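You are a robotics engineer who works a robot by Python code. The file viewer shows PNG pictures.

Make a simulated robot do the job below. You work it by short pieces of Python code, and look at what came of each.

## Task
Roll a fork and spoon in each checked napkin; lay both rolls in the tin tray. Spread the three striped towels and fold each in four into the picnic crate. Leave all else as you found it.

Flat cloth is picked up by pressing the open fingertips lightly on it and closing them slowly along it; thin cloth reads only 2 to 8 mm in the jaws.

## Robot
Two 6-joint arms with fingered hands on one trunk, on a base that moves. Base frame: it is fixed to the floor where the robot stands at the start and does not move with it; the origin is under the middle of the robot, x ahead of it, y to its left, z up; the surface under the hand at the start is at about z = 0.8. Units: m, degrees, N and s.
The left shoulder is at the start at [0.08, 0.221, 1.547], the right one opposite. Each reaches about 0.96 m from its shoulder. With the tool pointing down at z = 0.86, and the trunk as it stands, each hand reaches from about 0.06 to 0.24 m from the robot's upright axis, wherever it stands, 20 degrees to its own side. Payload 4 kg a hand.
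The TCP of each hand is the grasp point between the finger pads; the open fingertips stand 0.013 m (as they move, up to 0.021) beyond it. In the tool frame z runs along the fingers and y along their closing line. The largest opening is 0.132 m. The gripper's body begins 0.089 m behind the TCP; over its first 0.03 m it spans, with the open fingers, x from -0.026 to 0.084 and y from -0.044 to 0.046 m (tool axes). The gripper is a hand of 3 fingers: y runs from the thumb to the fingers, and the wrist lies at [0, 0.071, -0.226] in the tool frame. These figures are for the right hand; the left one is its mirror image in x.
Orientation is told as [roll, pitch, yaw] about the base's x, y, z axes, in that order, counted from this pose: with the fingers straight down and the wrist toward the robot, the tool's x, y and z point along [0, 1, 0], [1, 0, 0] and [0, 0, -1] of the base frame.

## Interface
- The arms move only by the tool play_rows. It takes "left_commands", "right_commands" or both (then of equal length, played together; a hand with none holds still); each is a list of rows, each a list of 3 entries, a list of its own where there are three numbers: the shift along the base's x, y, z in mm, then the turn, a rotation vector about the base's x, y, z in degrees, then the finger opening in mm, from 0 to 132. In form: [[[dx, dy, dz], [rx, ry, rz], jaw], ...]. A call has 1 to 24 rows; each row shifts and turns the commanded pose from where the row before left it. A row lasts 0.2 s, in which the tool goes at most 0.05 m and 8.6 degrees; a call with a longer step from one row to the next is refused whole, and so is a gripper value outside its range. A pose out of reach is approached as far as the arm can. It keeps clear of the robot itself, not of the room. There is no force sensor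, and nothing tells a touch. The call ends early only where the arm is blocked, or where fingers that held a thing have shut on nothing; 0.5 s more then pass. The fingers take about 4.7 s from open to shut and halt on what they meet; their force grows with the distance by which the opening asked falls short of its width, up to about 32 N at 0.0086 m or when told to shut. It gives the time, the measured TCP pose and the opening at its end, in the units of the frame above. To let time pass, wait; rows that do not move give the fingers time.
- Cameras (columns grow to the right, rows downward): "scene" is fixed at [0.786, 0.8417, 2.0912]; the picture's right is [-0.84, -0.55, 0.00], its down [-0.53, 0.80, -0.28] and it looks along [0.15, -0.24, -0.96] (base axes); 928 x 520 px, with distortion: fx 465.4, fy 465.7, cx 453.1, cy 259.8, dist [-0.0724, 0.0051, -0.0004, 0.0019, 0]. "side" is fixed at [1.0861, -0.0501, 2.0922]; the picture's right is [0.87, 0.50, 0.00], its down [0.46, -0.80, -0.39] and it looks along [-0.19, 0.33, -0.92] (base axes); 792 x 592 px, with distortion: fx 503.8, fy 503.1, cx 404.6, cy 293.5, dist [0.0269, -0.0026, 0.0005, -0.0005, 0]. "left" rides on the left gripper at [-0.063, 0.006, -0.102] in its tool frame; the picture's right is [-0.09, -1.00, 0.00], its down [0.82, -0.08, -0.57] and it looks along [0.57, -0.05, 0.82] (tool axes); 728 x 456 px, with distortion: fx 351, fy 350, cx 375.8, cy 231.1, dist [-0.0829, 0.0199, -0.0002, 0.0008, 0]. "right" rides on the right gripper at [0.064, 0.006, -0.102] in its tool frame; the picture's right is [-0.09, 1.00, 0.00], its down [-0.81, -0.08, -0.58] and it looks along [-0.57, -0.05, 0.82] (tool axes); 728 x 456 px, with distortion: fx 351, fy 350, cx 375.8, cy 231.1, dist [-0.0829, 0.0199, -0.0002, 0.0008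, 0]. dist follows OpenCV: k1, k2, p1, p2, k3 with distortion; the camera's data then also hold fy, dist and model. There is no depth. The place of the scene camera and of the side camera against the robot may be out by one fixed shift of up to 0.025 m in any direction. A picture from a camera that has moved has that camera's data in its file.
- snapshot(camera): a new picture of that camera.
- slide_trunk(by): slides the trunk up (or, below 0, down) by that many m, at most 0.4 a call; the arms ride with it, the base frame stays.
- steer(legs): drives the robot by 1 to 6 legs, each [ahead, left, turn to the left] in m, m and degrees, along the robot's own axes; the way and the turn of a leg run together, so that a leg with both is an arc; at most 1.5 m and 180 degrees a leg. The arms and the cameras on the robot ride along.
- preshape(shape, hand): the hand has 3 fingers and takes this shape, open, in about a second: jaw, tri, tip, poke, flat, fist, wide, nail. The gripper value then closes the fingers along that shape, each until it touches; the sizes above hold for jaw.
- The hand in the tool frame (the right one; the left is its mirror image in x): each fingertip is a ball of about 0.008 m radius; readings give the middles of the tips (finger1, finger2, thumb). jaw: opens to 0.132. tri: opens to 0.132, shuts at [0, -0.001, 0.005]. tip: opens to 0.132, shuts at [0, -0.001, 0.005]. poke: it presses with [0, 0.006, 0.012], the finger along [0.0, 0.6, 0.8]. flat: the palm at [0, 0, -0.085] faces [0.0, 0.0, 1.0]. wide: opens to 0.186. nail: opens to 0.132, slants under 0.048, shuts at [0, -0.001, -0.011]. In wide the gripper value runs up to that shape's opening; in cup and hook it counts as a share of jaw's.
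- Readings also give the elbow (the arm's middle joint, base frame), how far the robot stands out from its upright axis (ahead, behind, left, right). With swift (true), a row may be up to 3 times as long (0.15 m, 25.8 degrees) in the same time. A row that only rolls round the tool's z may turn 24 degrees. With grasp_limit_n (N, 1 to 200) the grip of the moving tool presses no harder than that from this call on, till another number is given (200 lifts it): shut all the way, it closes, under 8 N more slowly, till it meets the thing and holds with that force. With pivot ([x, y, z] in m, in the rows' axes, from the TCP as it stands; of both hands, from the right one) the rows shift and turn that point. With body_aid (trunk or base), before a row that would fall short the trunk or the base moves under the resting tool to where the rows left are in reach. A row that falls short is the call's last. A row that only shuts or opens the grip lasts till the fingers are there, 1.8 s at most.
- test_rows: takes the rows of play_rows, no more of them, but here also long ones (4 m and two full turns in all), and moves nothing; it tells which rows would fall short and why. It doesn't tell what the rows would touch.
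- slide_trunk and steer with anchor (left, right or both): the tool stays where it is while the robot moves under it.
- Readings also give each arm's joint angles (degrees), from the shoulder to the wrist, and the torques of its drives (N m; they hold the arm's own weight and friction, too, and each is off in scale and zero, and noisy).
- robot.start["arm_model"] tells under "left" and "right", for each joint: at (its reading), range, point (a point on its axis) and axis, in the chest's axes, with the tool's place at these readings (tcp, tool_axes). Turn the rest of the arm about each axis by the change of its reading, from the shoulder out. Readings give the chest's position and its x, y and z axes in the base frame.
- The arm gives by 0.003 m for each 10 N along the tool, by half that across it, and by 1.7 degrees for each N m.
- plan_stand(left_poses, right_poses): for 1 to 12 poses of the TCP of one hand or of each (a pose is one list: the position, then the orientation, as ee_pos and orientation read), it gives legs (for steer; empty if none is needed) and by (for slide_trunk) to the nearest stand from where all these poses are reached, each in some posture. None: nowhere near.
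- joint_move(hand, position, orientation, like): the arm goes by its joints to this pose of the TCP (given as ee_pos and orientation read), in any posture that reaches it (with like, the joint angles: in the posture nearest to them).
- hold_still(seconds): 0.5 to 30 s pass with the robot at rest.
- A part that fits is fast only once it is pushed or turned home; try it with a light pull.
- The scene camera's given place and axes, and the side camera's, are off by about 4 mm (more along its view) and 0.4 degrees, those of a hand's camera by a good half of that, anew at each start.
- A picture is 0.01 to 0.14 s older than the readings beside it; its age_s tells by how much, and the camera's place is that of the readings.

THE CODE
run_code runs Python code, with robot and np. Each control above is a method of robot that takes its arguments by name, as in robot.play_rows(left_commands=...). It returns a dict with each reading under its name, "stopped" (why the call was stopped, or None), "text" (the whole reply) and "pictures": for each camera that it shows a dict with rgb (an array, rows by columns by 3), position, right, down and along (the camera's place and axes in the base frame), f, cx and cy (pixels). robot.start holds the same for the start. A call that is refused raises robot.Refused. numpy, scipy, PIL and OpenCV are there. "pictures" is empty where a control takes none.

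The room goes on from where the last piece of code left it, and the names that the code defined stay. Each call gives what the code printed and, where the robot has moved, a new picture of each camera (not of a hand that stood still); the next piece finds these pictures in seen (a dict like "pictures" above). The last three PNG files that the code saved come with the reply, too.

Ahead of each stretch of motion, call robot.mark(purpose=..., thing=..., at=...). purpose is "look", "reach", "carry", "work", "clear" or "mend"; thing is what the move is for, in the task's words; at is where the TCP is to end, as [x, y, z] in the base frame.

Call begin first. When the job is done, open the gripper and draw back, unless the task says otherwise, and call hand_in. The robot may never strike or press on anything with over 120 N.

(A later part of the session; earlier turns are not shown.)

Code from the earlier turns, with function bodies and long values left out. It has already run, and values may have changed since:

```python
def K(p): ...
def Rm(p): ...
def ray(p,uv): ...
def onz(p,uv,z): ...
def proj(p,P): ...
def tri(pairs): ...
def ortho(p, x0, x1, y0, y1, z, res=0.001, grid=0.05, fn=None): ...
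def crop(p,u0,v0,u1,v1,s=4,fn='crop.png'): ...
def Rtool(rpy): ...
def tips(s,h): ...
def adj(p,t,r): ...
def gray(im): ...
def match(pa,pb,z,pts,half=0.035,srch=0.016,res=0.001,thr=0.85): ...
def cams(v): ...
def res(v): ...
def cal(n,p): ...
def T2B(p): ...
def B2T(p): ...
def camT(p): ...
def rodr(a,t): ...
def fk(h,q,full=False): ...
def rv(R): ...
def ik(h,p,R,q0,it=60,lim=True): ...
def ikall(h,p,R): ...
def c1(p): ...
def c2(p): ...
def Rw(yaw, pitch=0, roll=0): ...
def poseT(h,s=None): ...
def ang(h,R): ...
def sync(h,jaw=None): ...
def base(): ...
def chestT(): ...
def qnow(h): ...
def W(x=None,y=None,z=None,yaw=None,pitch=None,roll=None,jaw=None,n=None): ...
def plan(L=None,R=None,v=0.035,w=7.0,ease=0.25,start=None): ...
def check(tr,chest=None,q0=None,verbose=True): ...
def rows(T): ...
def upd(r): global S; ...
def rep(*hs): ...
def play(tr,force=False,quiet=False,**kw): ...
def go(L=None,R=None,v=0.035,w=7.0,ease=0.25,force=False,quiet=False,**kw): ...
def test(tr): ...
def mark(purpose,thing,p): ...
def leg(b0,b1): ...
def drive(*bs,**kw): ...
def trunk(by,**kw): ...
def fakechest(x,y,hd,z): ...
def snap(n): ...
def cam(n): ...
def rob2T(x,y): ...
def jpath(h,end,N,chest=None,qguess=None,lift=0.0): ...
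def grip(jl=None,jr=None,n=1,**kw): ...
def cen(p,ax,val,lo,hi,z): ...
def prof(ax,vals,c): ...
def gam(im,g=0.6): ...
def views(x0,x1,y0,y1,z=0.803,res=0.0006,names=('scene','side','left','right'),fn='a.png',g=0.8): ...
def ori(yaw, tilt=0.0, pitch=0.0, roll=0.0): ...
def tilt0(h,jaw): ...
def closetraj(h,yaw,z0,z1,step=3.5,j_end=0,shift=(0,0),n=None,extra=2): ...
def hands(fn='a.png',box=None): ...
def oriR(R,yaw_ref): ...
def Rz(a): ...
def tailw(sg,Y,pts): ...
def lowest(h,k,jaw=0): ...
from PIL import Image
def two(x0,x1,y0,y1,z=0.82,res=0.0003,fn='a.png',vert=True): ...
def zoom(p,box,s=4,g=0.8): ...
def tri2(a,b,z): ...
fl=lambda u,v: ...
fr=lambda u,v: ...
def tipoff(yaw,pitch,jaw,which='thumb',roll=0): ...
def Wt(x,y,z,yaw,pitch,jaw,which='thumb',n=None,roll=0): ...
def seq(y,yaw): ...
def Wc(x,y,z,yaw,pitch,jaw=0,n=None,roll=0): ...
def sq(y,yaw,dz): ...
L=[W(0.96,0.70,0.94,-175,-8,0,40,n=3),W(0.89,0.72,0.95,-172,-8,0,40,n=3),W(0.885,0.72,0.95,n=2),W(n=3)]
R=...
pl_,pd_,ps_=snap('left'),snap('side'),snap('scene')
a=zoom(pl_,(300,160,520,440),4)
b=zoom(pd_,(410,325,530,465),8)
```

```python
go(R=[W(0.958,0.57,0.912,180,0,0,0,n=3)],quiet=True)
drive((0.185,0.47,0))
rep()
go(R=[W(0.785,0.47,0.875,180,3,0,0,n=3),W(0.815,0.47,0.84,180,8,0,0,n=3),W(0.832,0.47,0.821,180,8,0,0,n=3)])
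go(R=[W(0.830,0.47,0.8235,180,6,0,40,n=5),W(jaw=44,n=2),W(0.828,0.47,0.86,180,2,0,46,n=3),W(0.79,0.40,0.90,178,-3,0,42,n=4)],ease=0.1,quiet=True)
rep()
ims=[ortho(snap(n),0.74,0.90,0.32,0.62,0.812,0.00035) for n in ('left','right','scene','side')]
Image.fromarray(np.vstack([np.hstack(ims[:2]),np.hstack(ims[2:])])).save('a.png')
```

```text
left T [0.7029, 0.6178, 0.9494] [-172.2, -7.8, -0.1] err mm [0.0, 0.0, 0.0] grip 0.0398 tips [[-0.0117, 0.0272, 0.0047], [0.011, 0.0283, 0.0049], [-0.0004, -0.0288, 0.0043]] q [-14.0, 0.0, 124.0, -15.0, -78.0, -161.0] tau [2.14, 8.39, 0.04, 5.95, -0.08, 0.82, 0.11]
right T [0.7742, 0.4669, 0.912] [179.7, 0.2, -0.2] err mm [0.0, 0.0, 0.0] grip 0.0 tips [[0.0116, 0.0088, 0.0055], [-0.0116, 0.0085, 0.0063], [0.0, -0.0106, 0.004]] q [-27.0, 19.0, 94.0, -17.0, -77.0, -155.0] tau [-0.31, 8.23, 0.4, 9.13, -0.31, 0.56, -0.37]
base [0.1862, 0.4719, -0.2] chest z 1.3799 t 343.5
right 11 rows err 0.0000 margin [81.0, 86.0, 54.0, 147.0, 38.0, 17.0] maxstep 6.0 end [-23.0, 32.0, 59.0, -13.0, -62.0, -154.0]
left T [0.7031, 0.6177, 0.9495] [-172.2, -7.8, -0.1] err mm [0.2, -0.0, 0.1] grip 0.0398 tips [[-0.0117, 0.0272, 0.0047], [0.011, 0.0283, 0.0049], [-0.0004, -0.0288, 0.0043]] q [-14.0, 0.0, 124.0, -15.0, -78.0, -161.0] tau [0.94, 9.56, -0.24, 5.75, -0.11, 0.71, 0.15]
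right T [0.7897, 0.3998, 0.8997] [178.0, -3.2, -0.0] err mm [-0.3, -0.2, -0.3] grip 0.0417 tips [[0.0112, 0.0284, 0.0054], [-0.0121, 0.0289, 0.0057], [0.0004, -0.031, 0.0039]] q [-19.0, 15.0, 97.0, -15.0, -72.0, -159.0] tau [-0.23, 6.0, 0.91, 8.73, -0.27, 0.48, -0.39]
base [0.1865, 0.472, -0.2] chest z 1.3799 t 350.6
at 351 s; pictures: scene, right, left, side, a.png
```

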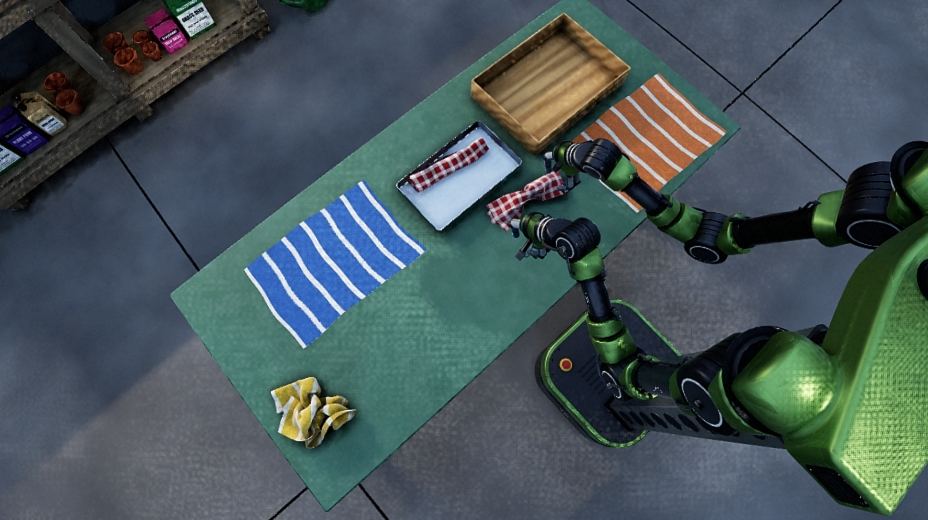

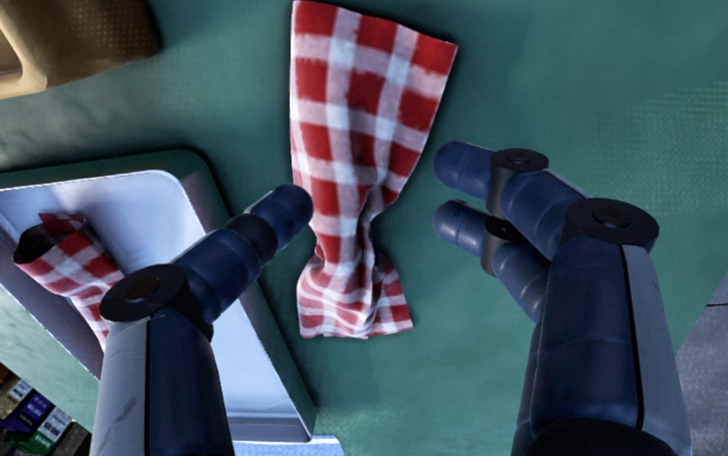

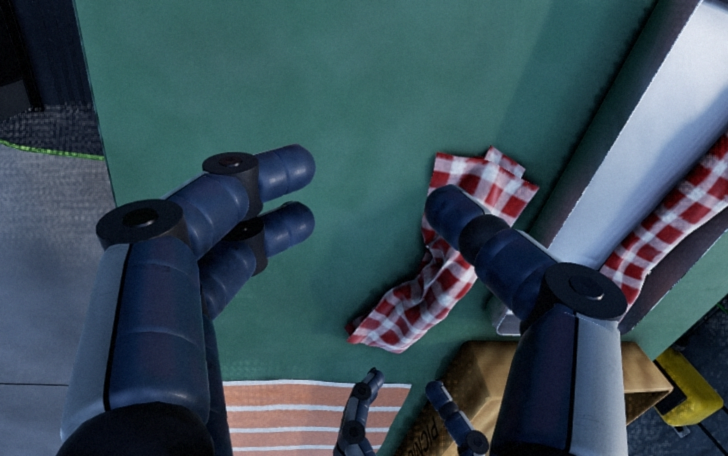

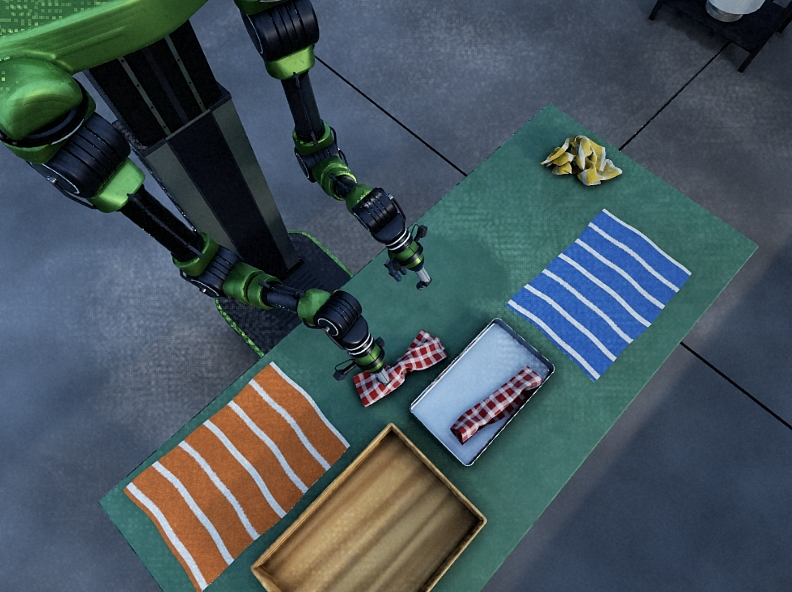

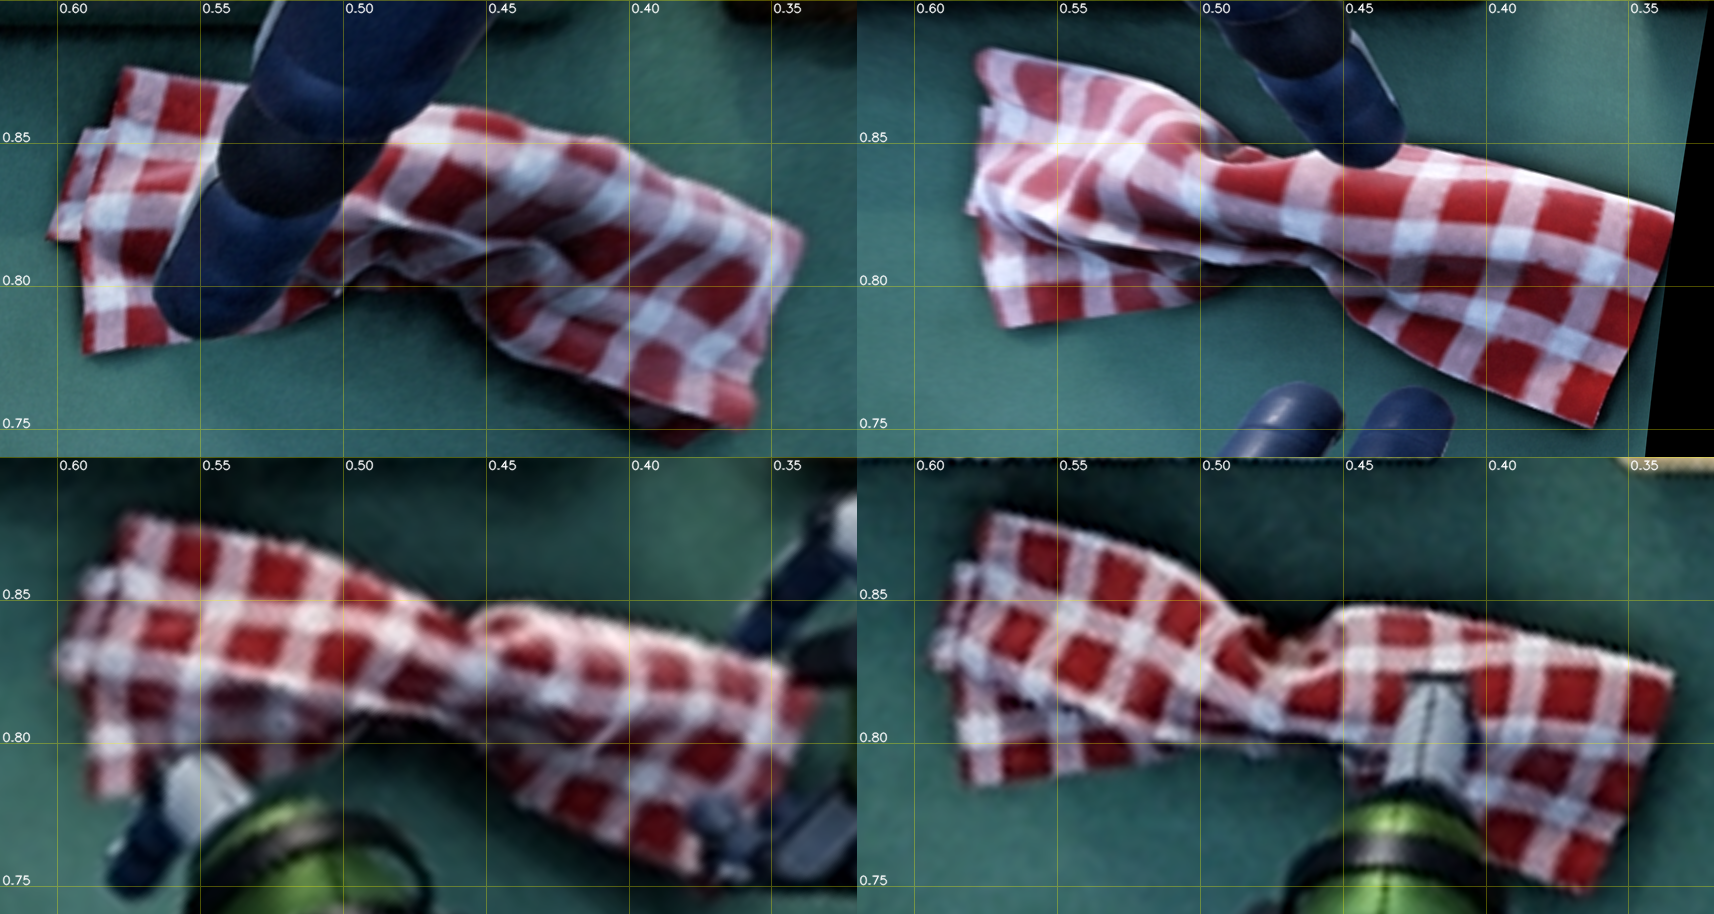

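```python
ims=[ortho(snap(n),0.76,0.86,0.47,0.62,0.802,0.0002) for n in ('left','right','scene','side')]
Image.fromarray(np.vstack([np.hstack(ims[:2]),np.hstack(ims[2:])])).save('a.png')
pl_,pr_=snap('left'),snap('right')
a=zoom(pr_,(280,160,440,350),5); b=zoom(pl_,(335,200,495,390),5)
Image.fromarray(np.hstack([a,b])).save('b.png')
print(tri([(pr_,(457,45)),(pl_,(349,342))]))
```

```text
(array([0.75119038, 0.36219487, 0.81570766]), [0.000527468246215635, 0.0005274682462157196])
at 351 s; pictures: a.png, b.png
```

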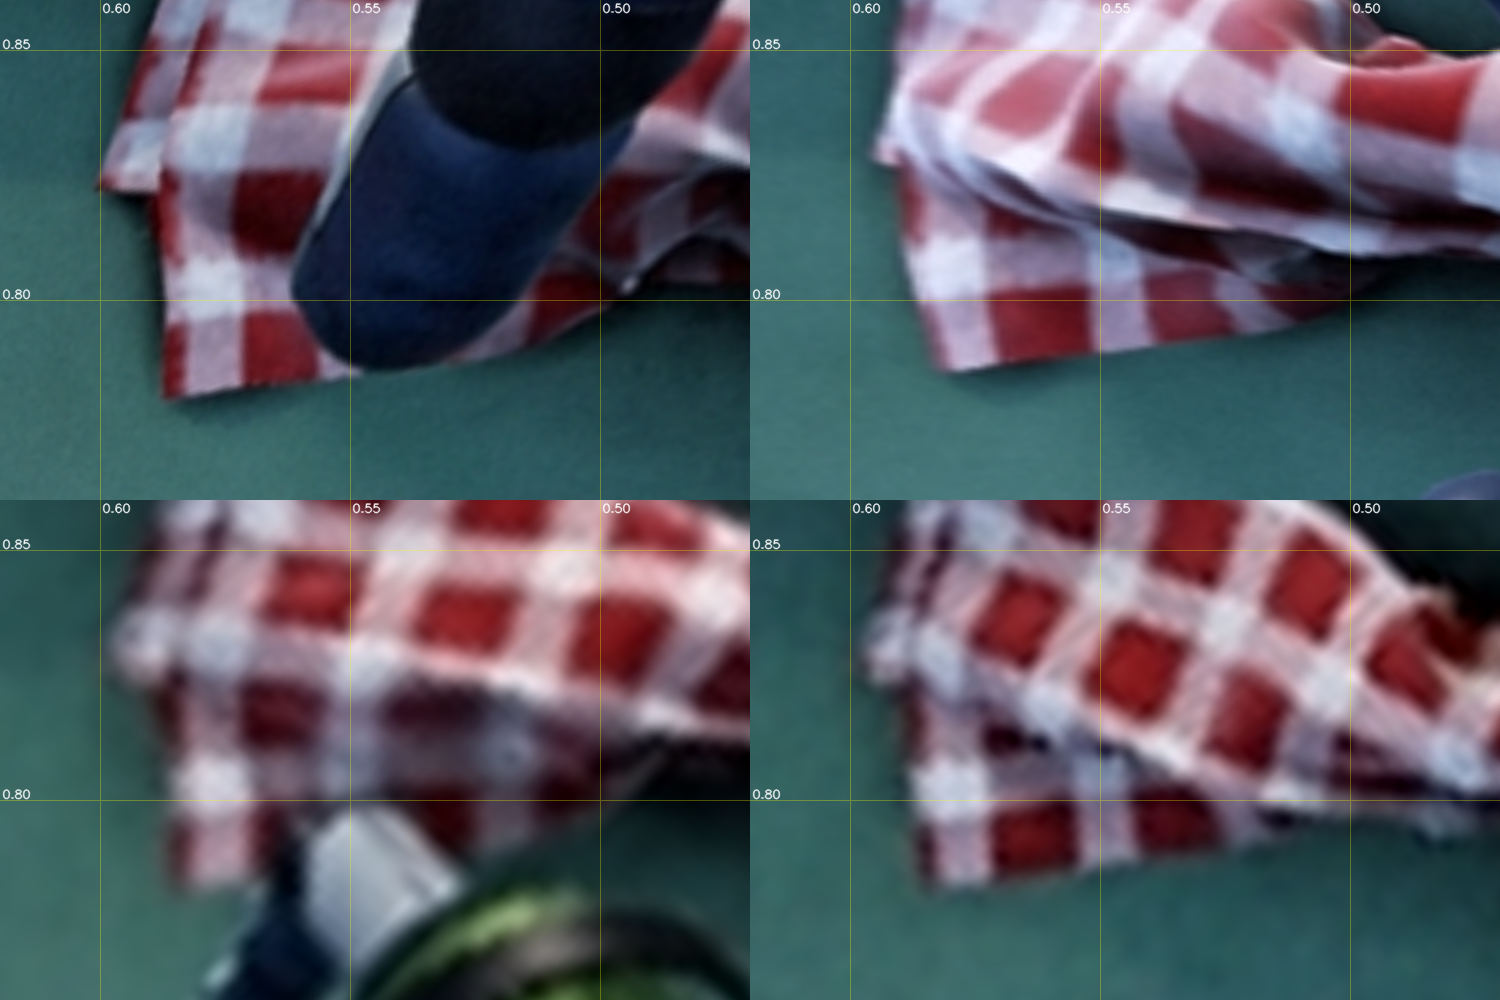

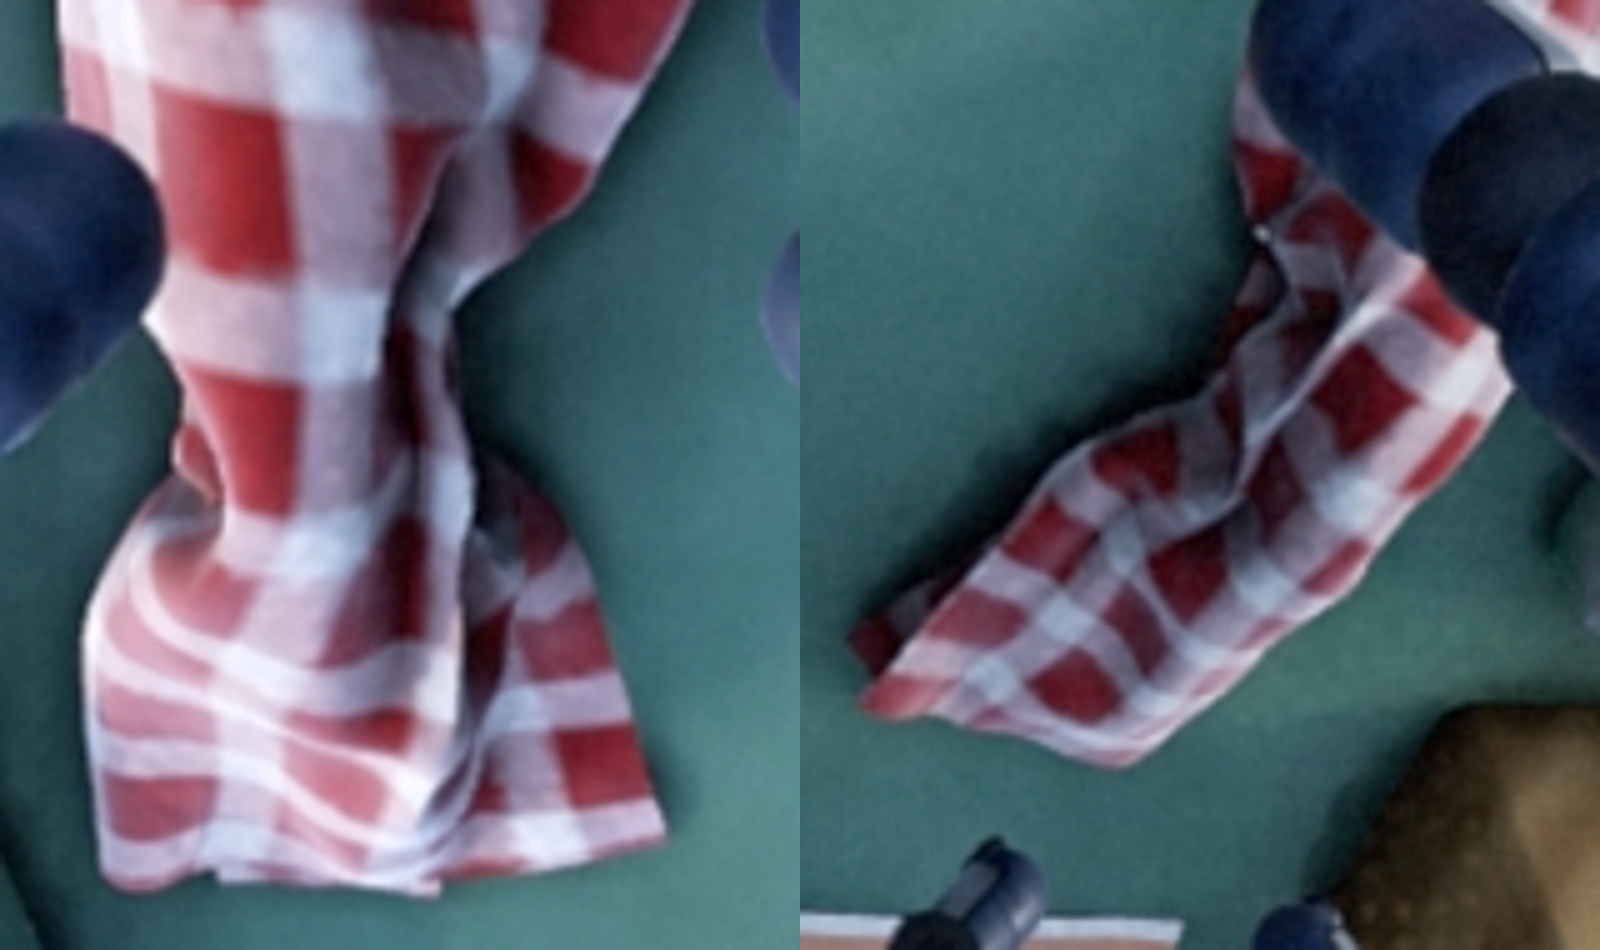

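```python
mark('mend','loose napkin roll (pinch its flap to unroll it)',(0.7995,0.553,0.81))
oL=ori(-86,tilt0('left',34))
L=[W(0.76,0.60,0.91,-130,-3,0,36),W(0.798,0.556,0.855,jaw=34,**oL),W(0.799,0.553,0.828,jaw=34,n=2,**oL)]
R=[W(0.73,0.36,0.89,174,-20,0,40),W(0.685,0.345,0.87,172,-38,0,36),W(0.685,0.345,0.865,172,-38,0,36,n=2)]
go(L,R)
rep()
hands('h.png')
```

```text
left 18 rows err 0.0001 margin [87.0, 67.0, 24.0, 123.0, 5.0, 11.0] maxstep 8.0 end [-20.0, 32.0, 59.0, -36.0, -106.0, -71.0]
right 18 rows err 0.0001 margin [82.0, 46.0, 31.0, 103.0, 44.0, 13.0] maxstep 7.0 end [-25.0, -20.0, 114.0, -61.0, -34.0, -111.0]
arm gap (axes) 0.201
left T [0.7995, 0.553, 0.8279] [-86.0, -0.2, -1.9] err mm [0.5, -0.0, -0.1] grip 0.0351 tips [[-0.0116, 0.0247, 0.0048], [0.0125, 0.0263, 0.0052], [-0.0001, -0.0273, 0.0038]] q [-20.0, 31.0, 61.0, -36.0, -107.0, -72.0] tau [1.9, 17.6, -0.36, 5.78, -0.23, 0.02, 0.18]
right T [0.6852, 0.3449, 0.865] [172.2, -37.8, 0.2] err mm [0.2, -0.1, 0.0] grip 0.0367 tips [[0.0121, 0.0261, 0.0052], [-0.0119, 0.0264, 0.0049], [0.0004, -0.0278, 0.0039]] q [-25.0, -21.0, 115.0, -61.0, -34.0, -111.0] tau [-0.43, -2.57, 1.77, 9.25, -0.42, 0.48, -0.32]
base [0.1865, 0.472, -0.2] chest z 1.3799 t 354.7
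at 355 s; pictures: scene, right, left, side, h.png
```

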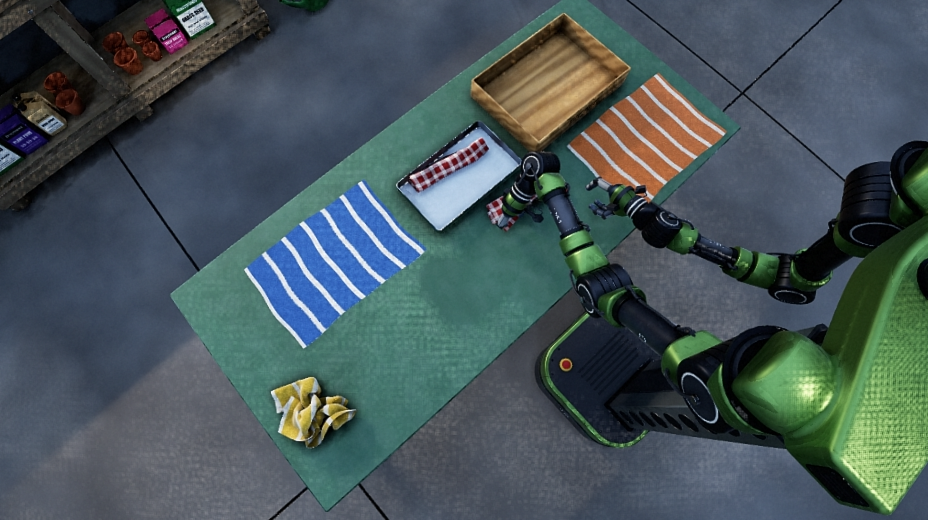

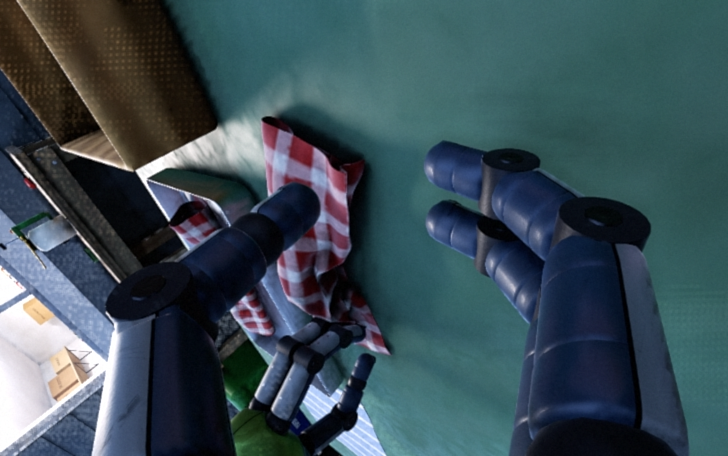

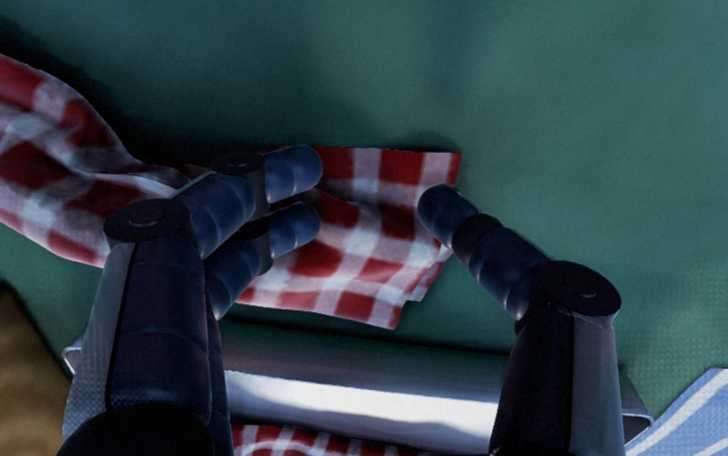

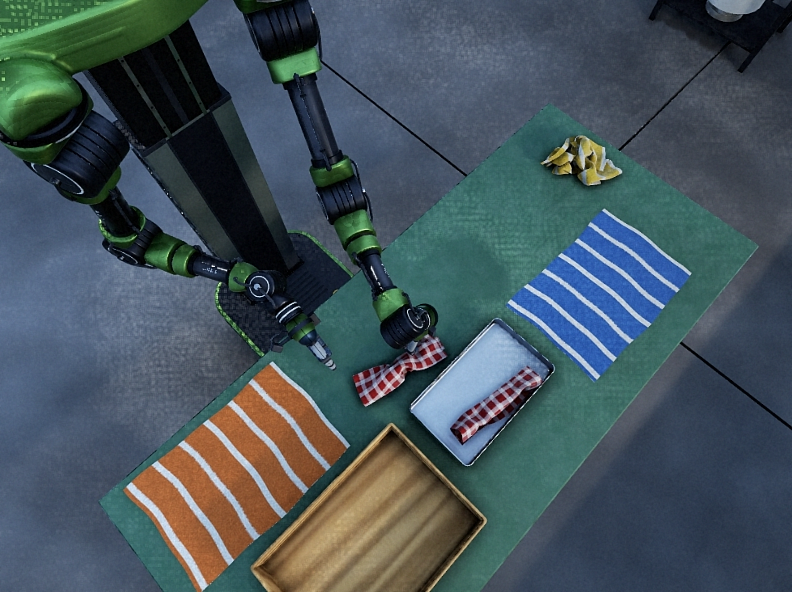

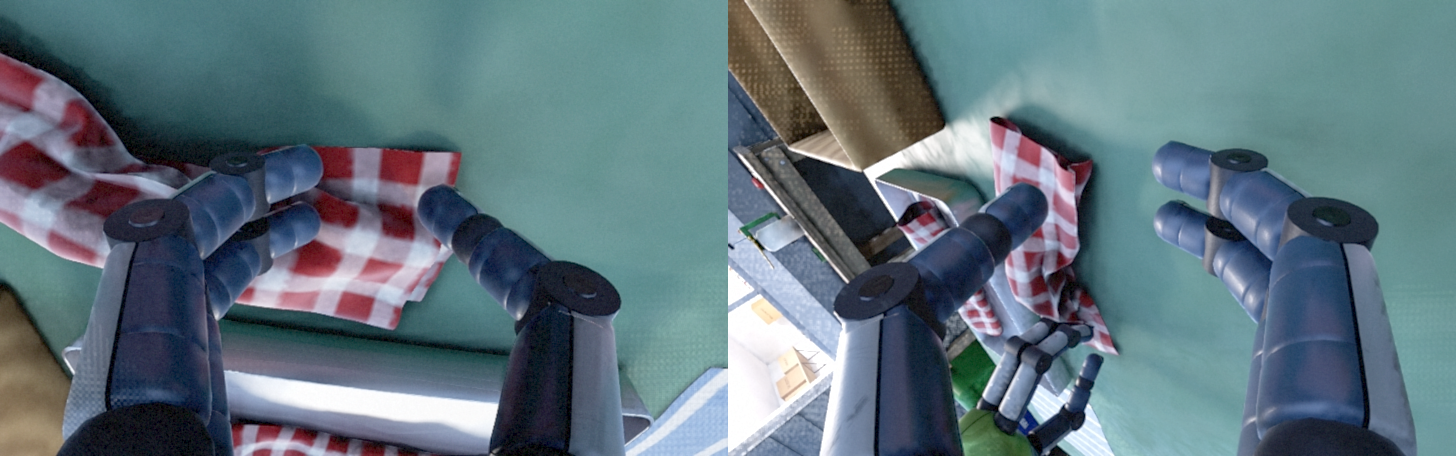

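```python
go([W(0.7995,0.5505,0.8097,jaw=34,n=4,**oL)],quiet=True)
rep()
play({'left':closetraj('left',-86,0.8097,0.8097)},quiet=True,grasp_limit_n=13)
go([W(0.797,0.556,0.835,-92,-3,0,0,n=3),W(0.795,0.572,0.868,-112,-14,0,0,n=4)],quiet=True)
rep()
hands('h.png')
two(0.72,0.90,0.32,0.62,0.83,0.0004,vert=False)
```

```text
left T [0.8006, 0.5502, 0.8144] [-85.9, -0.3, -1.5] err mm [1.1, -0.3, 4.7] grip 0.0359 tips [[-0.0116, 0.0247, 0.0048], [0.0118, 0.0254, 0.0048], [-0.0001, -0.0256, 0.0033]] q [-21.0, 32.0, 57.0, -36.0, -105.0, -69.0] tau [0.53, 14.23, 0.37, 2.95, 0.73, 0.81, 0.33]
right T [0.6846, 0.345, 0.8651] [172.2, -37.9, 0.2] err mm [-0.4, -0.0, 0.1] grip 0.0367 tips [[0.0121, 0.0261, 0.0052], [-0.0119, 0.0264, 0.0049], [0.0004, -0.0278, 0.0039]] q [-25.0, -21.0, 114.0, -61.0, -34.0, -111.0] tau [-0.67, -3.17, 1.14, 9.97, -0.29, 0.48, -0.4]
base [0.1865, 0.472, -0.2] chest z 1.3801 t 356.1
left T [0.7954, 0.5718, 0.8676] [-112.1, -14.2, -0.0] err mm [0.4, -0.2, -0.4] grip 0.0023 tips [[-0.0119, 0.0056, 0.0042], [0.0121, 0.006, 0.0037], [-0.0001, -0.0058, 0.0018]] q [-22.0, 16.0, 88.0, -46.0, -91.0, -91.0] tau [1.25, 13.33, 0.29, 6.19, -0.59, 0.44, 0.04]
right T [0.6853, 0.3446, 0.8648] [172.2, -37.8, 0.2] err mm [0.3, -0.4, -0.2] grip 0.0367 tips [[0.0121, 0.0261, 0.0052], [-0.0119, 0.0264, 0.0049], [0.0004, -0.0278, 0.0039]] q [-25.0, -21.0, 114.0, -61.0, -34.0, -111.0] tau [-0.99, -1.91, 1.16, 10.71, -0.34, 0.52, -0.3]
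base [0.1865, 0.472, -0.2] chest z 1.3799 t 361.4
at 362 s; pictures: scene, left, side, h.png, a.png
```

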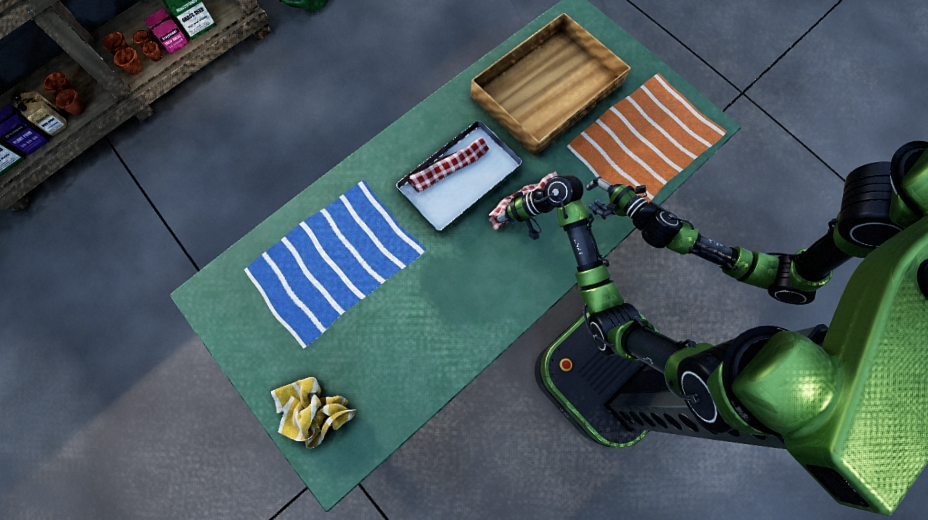

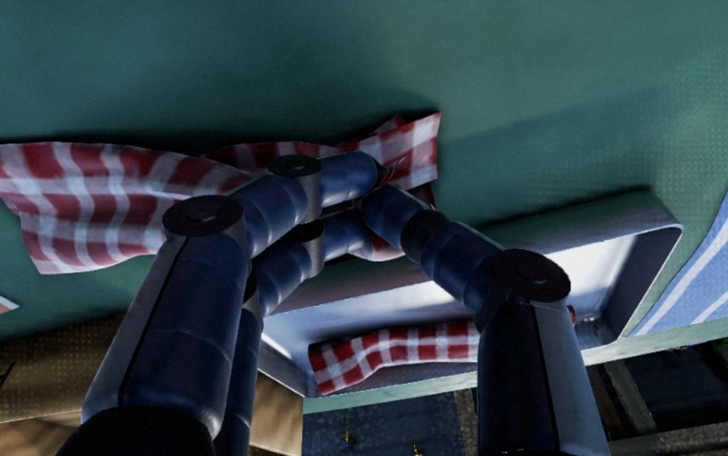

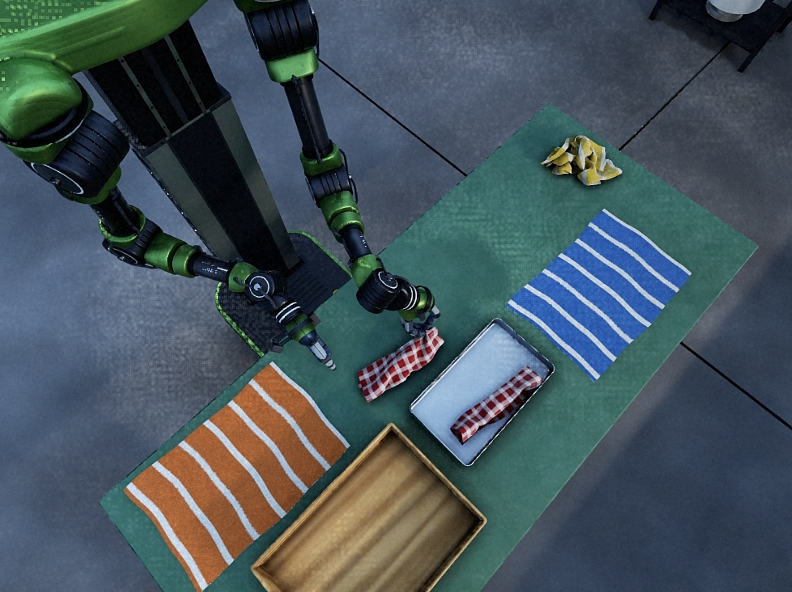

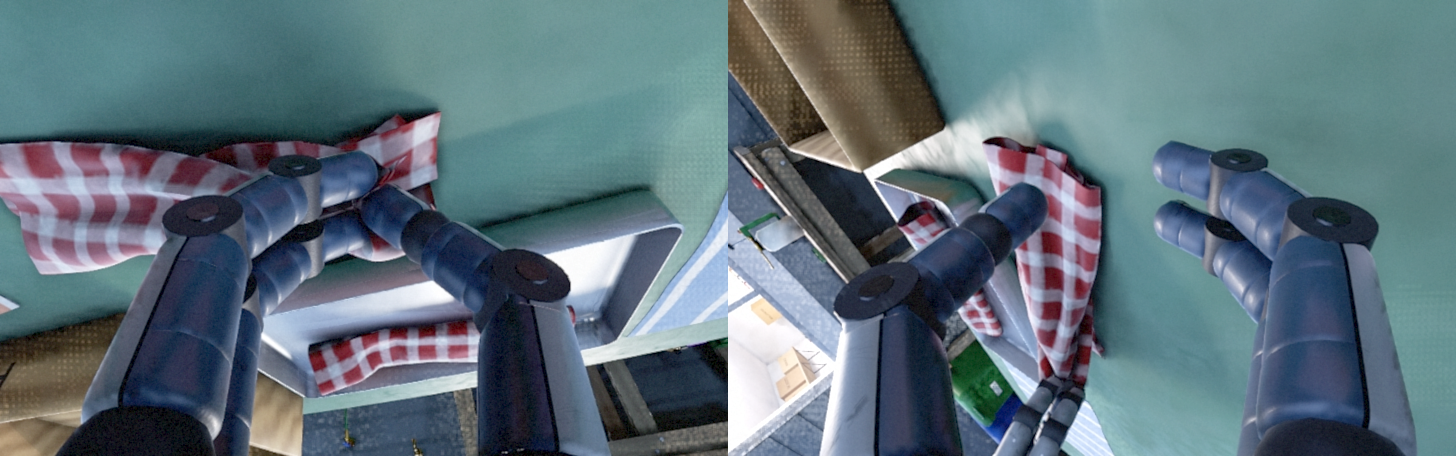

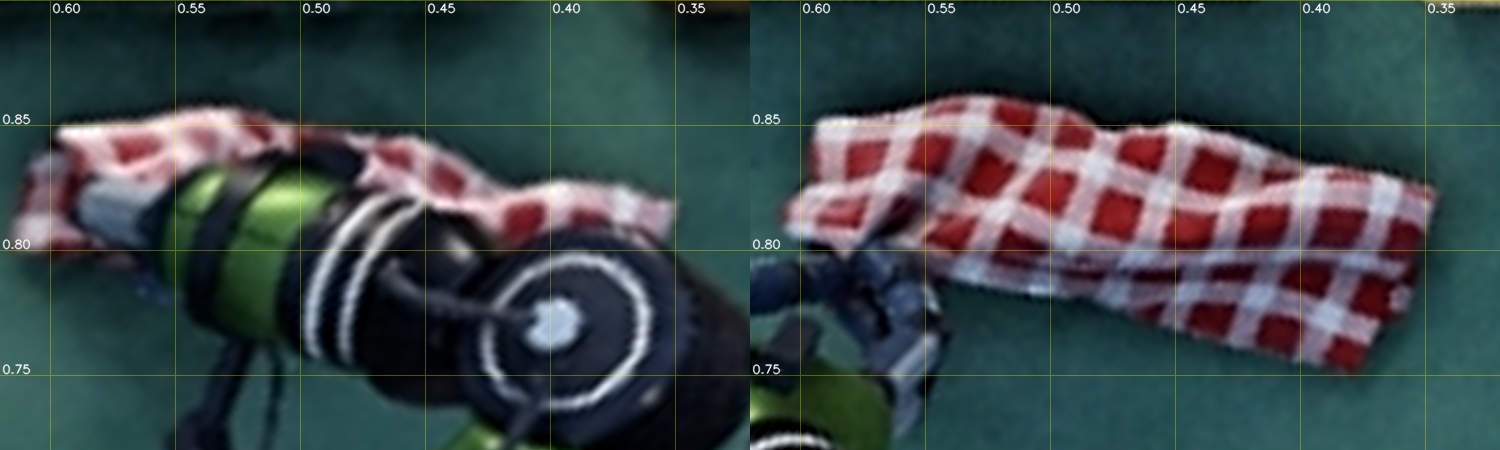

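```python
def along(pA,uvA,pB,curveB,zs=np.arange(0.795,1.2,0.0005)):
    "height of a point of camera A's pixel that lies on a polyline in camera B"
    C=np.array(curveB,float); out=[]
    for z in zs:
        P=np.ravel(onz(pA,uvA,z)); u=np.ravel(proj(pB,P))
        a,b=C[:-1],C[1:]; t=np.clip(((u-a)*(b-a)).sum(1)/((b-a)**2).sum(1),0,1)
        out.append((np.linalg.norm(a+t[:,None]*(b-a)-u,axis=1).min(),*P))
    out=np.array(out); return np.round(out[out[:,0].argmin()],4)
pr_,pd_,pl_=snap('right'),snap('side'),snap('left')
for xy in ((0.751,0.379),(0.758,0.40),(0.765,0.425),(0.772,0.45),(0.78,0.475),(0.785,0.52)):
    u=np.ravel(proj(pd_,np.array([*xy,0.83])))
    print(xy,along(pd_,u,pr_,[(373,186),(373,230),(371,265),(366,295),(364,330),(361,360)],np.arange(0.795,0.88,0.0005)))
a=zoom(pr_,(240,120,400,400),4); b=zoom(pl_,(0,100,280,290),4)
Image.fromarray(a).save('a.png'); Image.fromarray(b).save('b.png')
```

```text
(0.751, 0.379) [0.247  0.745  0.3817 0.805 ]
(0.758, 0.4) [0.2926 0.752  0.4032 0.8045]
(0.765, 0.425) [0.2441 0.7593 0.4286 0.8055]
(0.772, 0.45) [0.0564 0.7672 0.4536 0.8085]
(0.78, 0.475) [0.053  0.7761 0.4783 0.812 ]
(0.785, 0.52) [0.0932 0.7836 0.5214 0.8235]
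at 362 s; pictures: a.png, b.png
```

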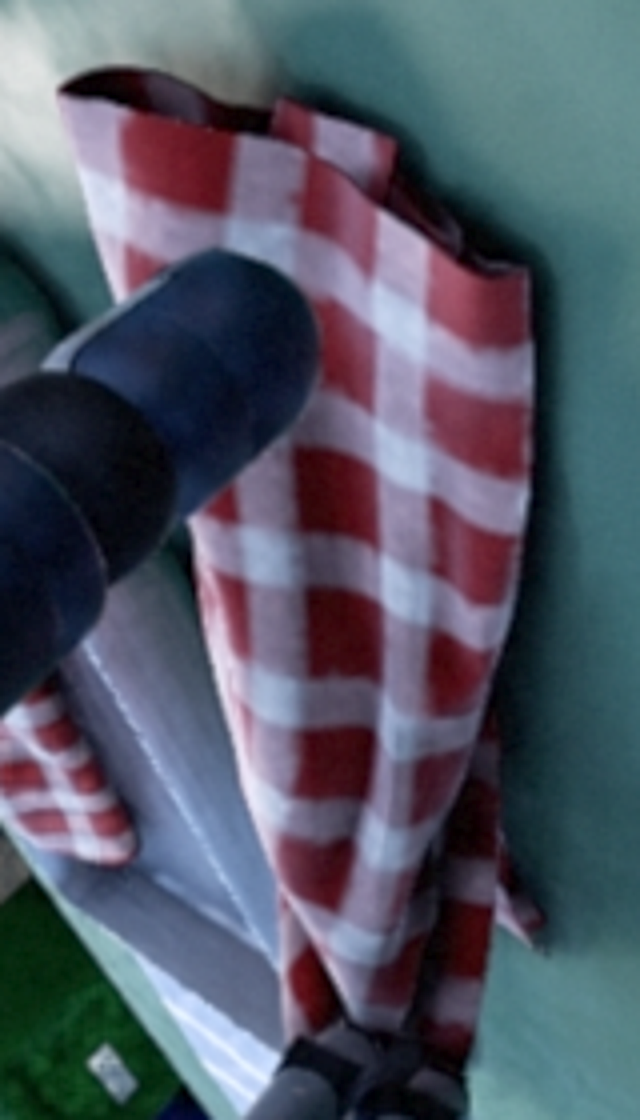

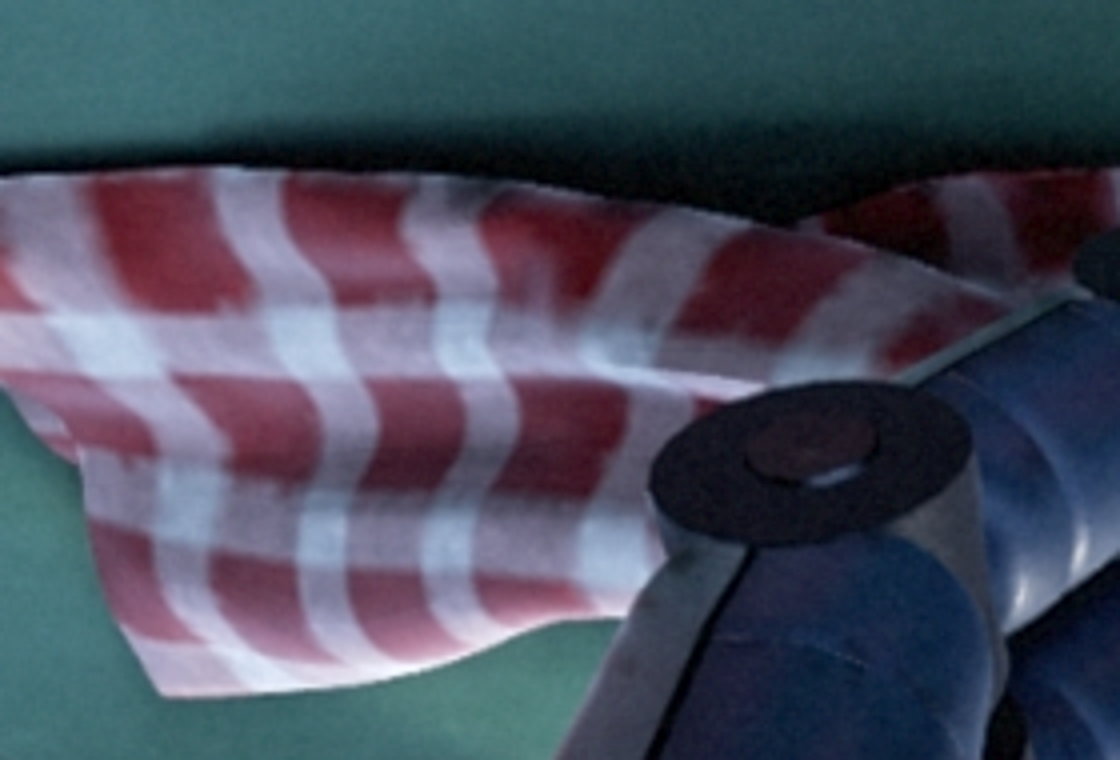

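```python
go([W(0.80,0.59,0.90,-128,-22,0,0),W(0.81,0.60,0.935,-145,-30,0,0)],v=0.02)
rep()
hands('h.png')
two(0.72,0.90,0.32,0.64,0.83,0.0004,vert=False)
```

```text
left 6 rows err 0.0001 margin [85.0, 71.0, 41.0, 118.0, 24.0, 56.0] maxstep 6.0 end [-19.0, 5.0, 106.0, -45.0, -61.0, -116.0]
left T [0.8103, 0.5996, 0.9349] [-144.8, -29.9, 0.1] err mm [0.3, -0.4, -0.1] grip 0.0023 tips [[-0.0119, 0.0056, 0.0042], [0.0121, 0.0047, 0.0044], [-0.0001, -0.0058, 0.0018]] q [-19.0, 5.0, 107.0, -45.0, -62.0, -116.0] tau [1.57, 9.67, 0.27, 7.16, -0.49, 0.88, 0.26]
right T [0.6852, 0.3447, 0.8648] [172.2, -37.8, 0.2] err mm [0.2, -0.3, -0.2] grip 0.0367 tips [[0.0121, 0.0261, 0.0052], [-0.0119, 0.0264, 0.0049], [0.0004, -0.0278, 0.0039]] q [-25.0, -21.0, 114.0, -61.0, -34.0, -111.0] tau [-0.69, -2.16, 0.6, 9.92, -0.28, 0.41, -0.27]
base [0.1865, 0.472, -0.2] chest z 1.3799 t 363.4
at 364 s; pictures: scene, left, side, h.png, a.png
```

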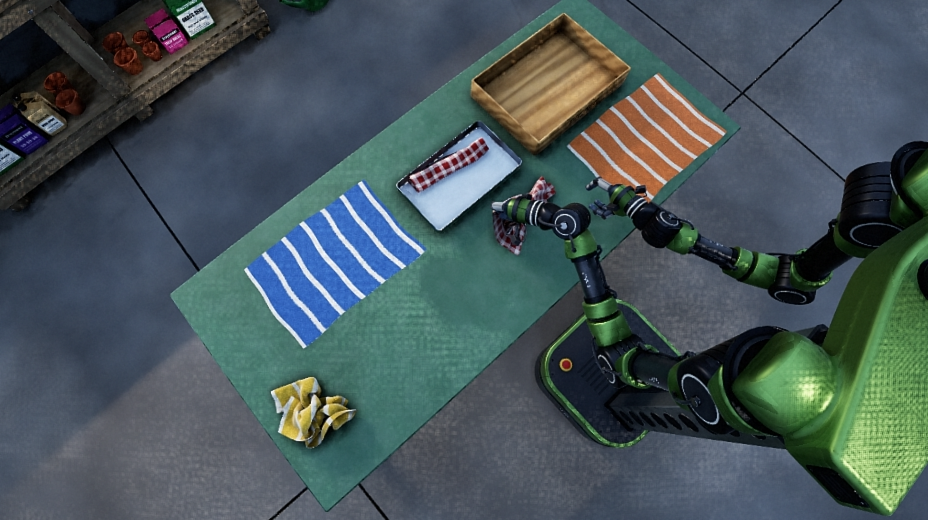

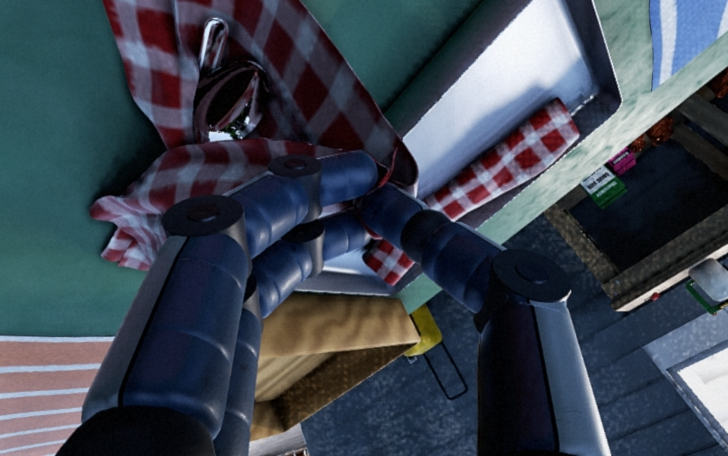

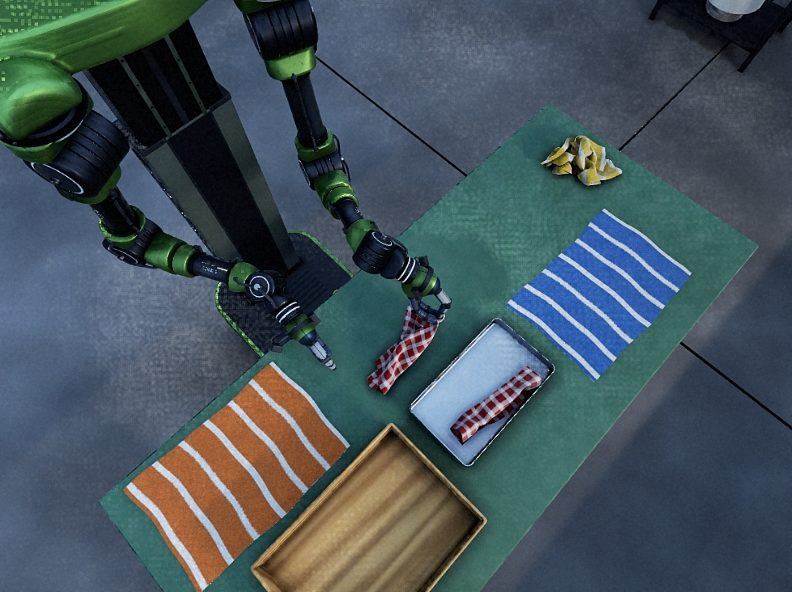

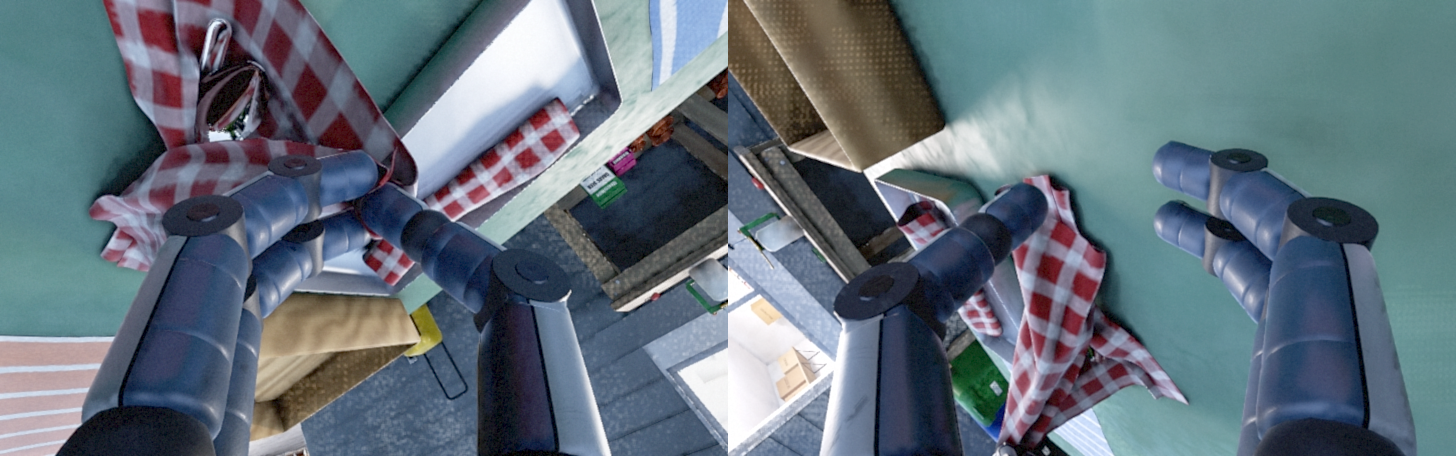

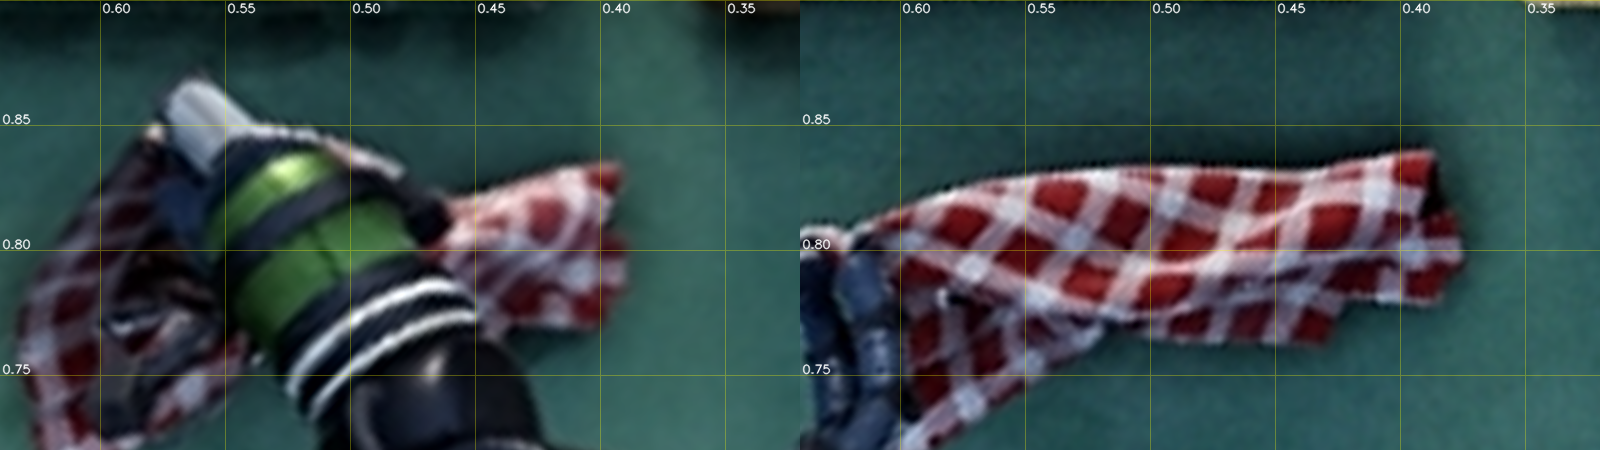

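```python
pr_,pd_,pl_,ps_=snap('right'),snap('side'),snap('left'),snap('scene')
a=zoom(pr_,(270,165,470,456),4); b=zoom(pd_,(355,295,455,400),11)[:1164]
b=np.vstack([b,np.zeros((1164-b.shape[0],b.shape[1],3),'uint8')])
Image.fromarray(np.hstack([a,b])).save('a.png')
Image.fromarray(zoom(pl_,(80,0,420,280),4)).save('b.png')
```

```text
at 364 s; pictures: a.png, b.png
```

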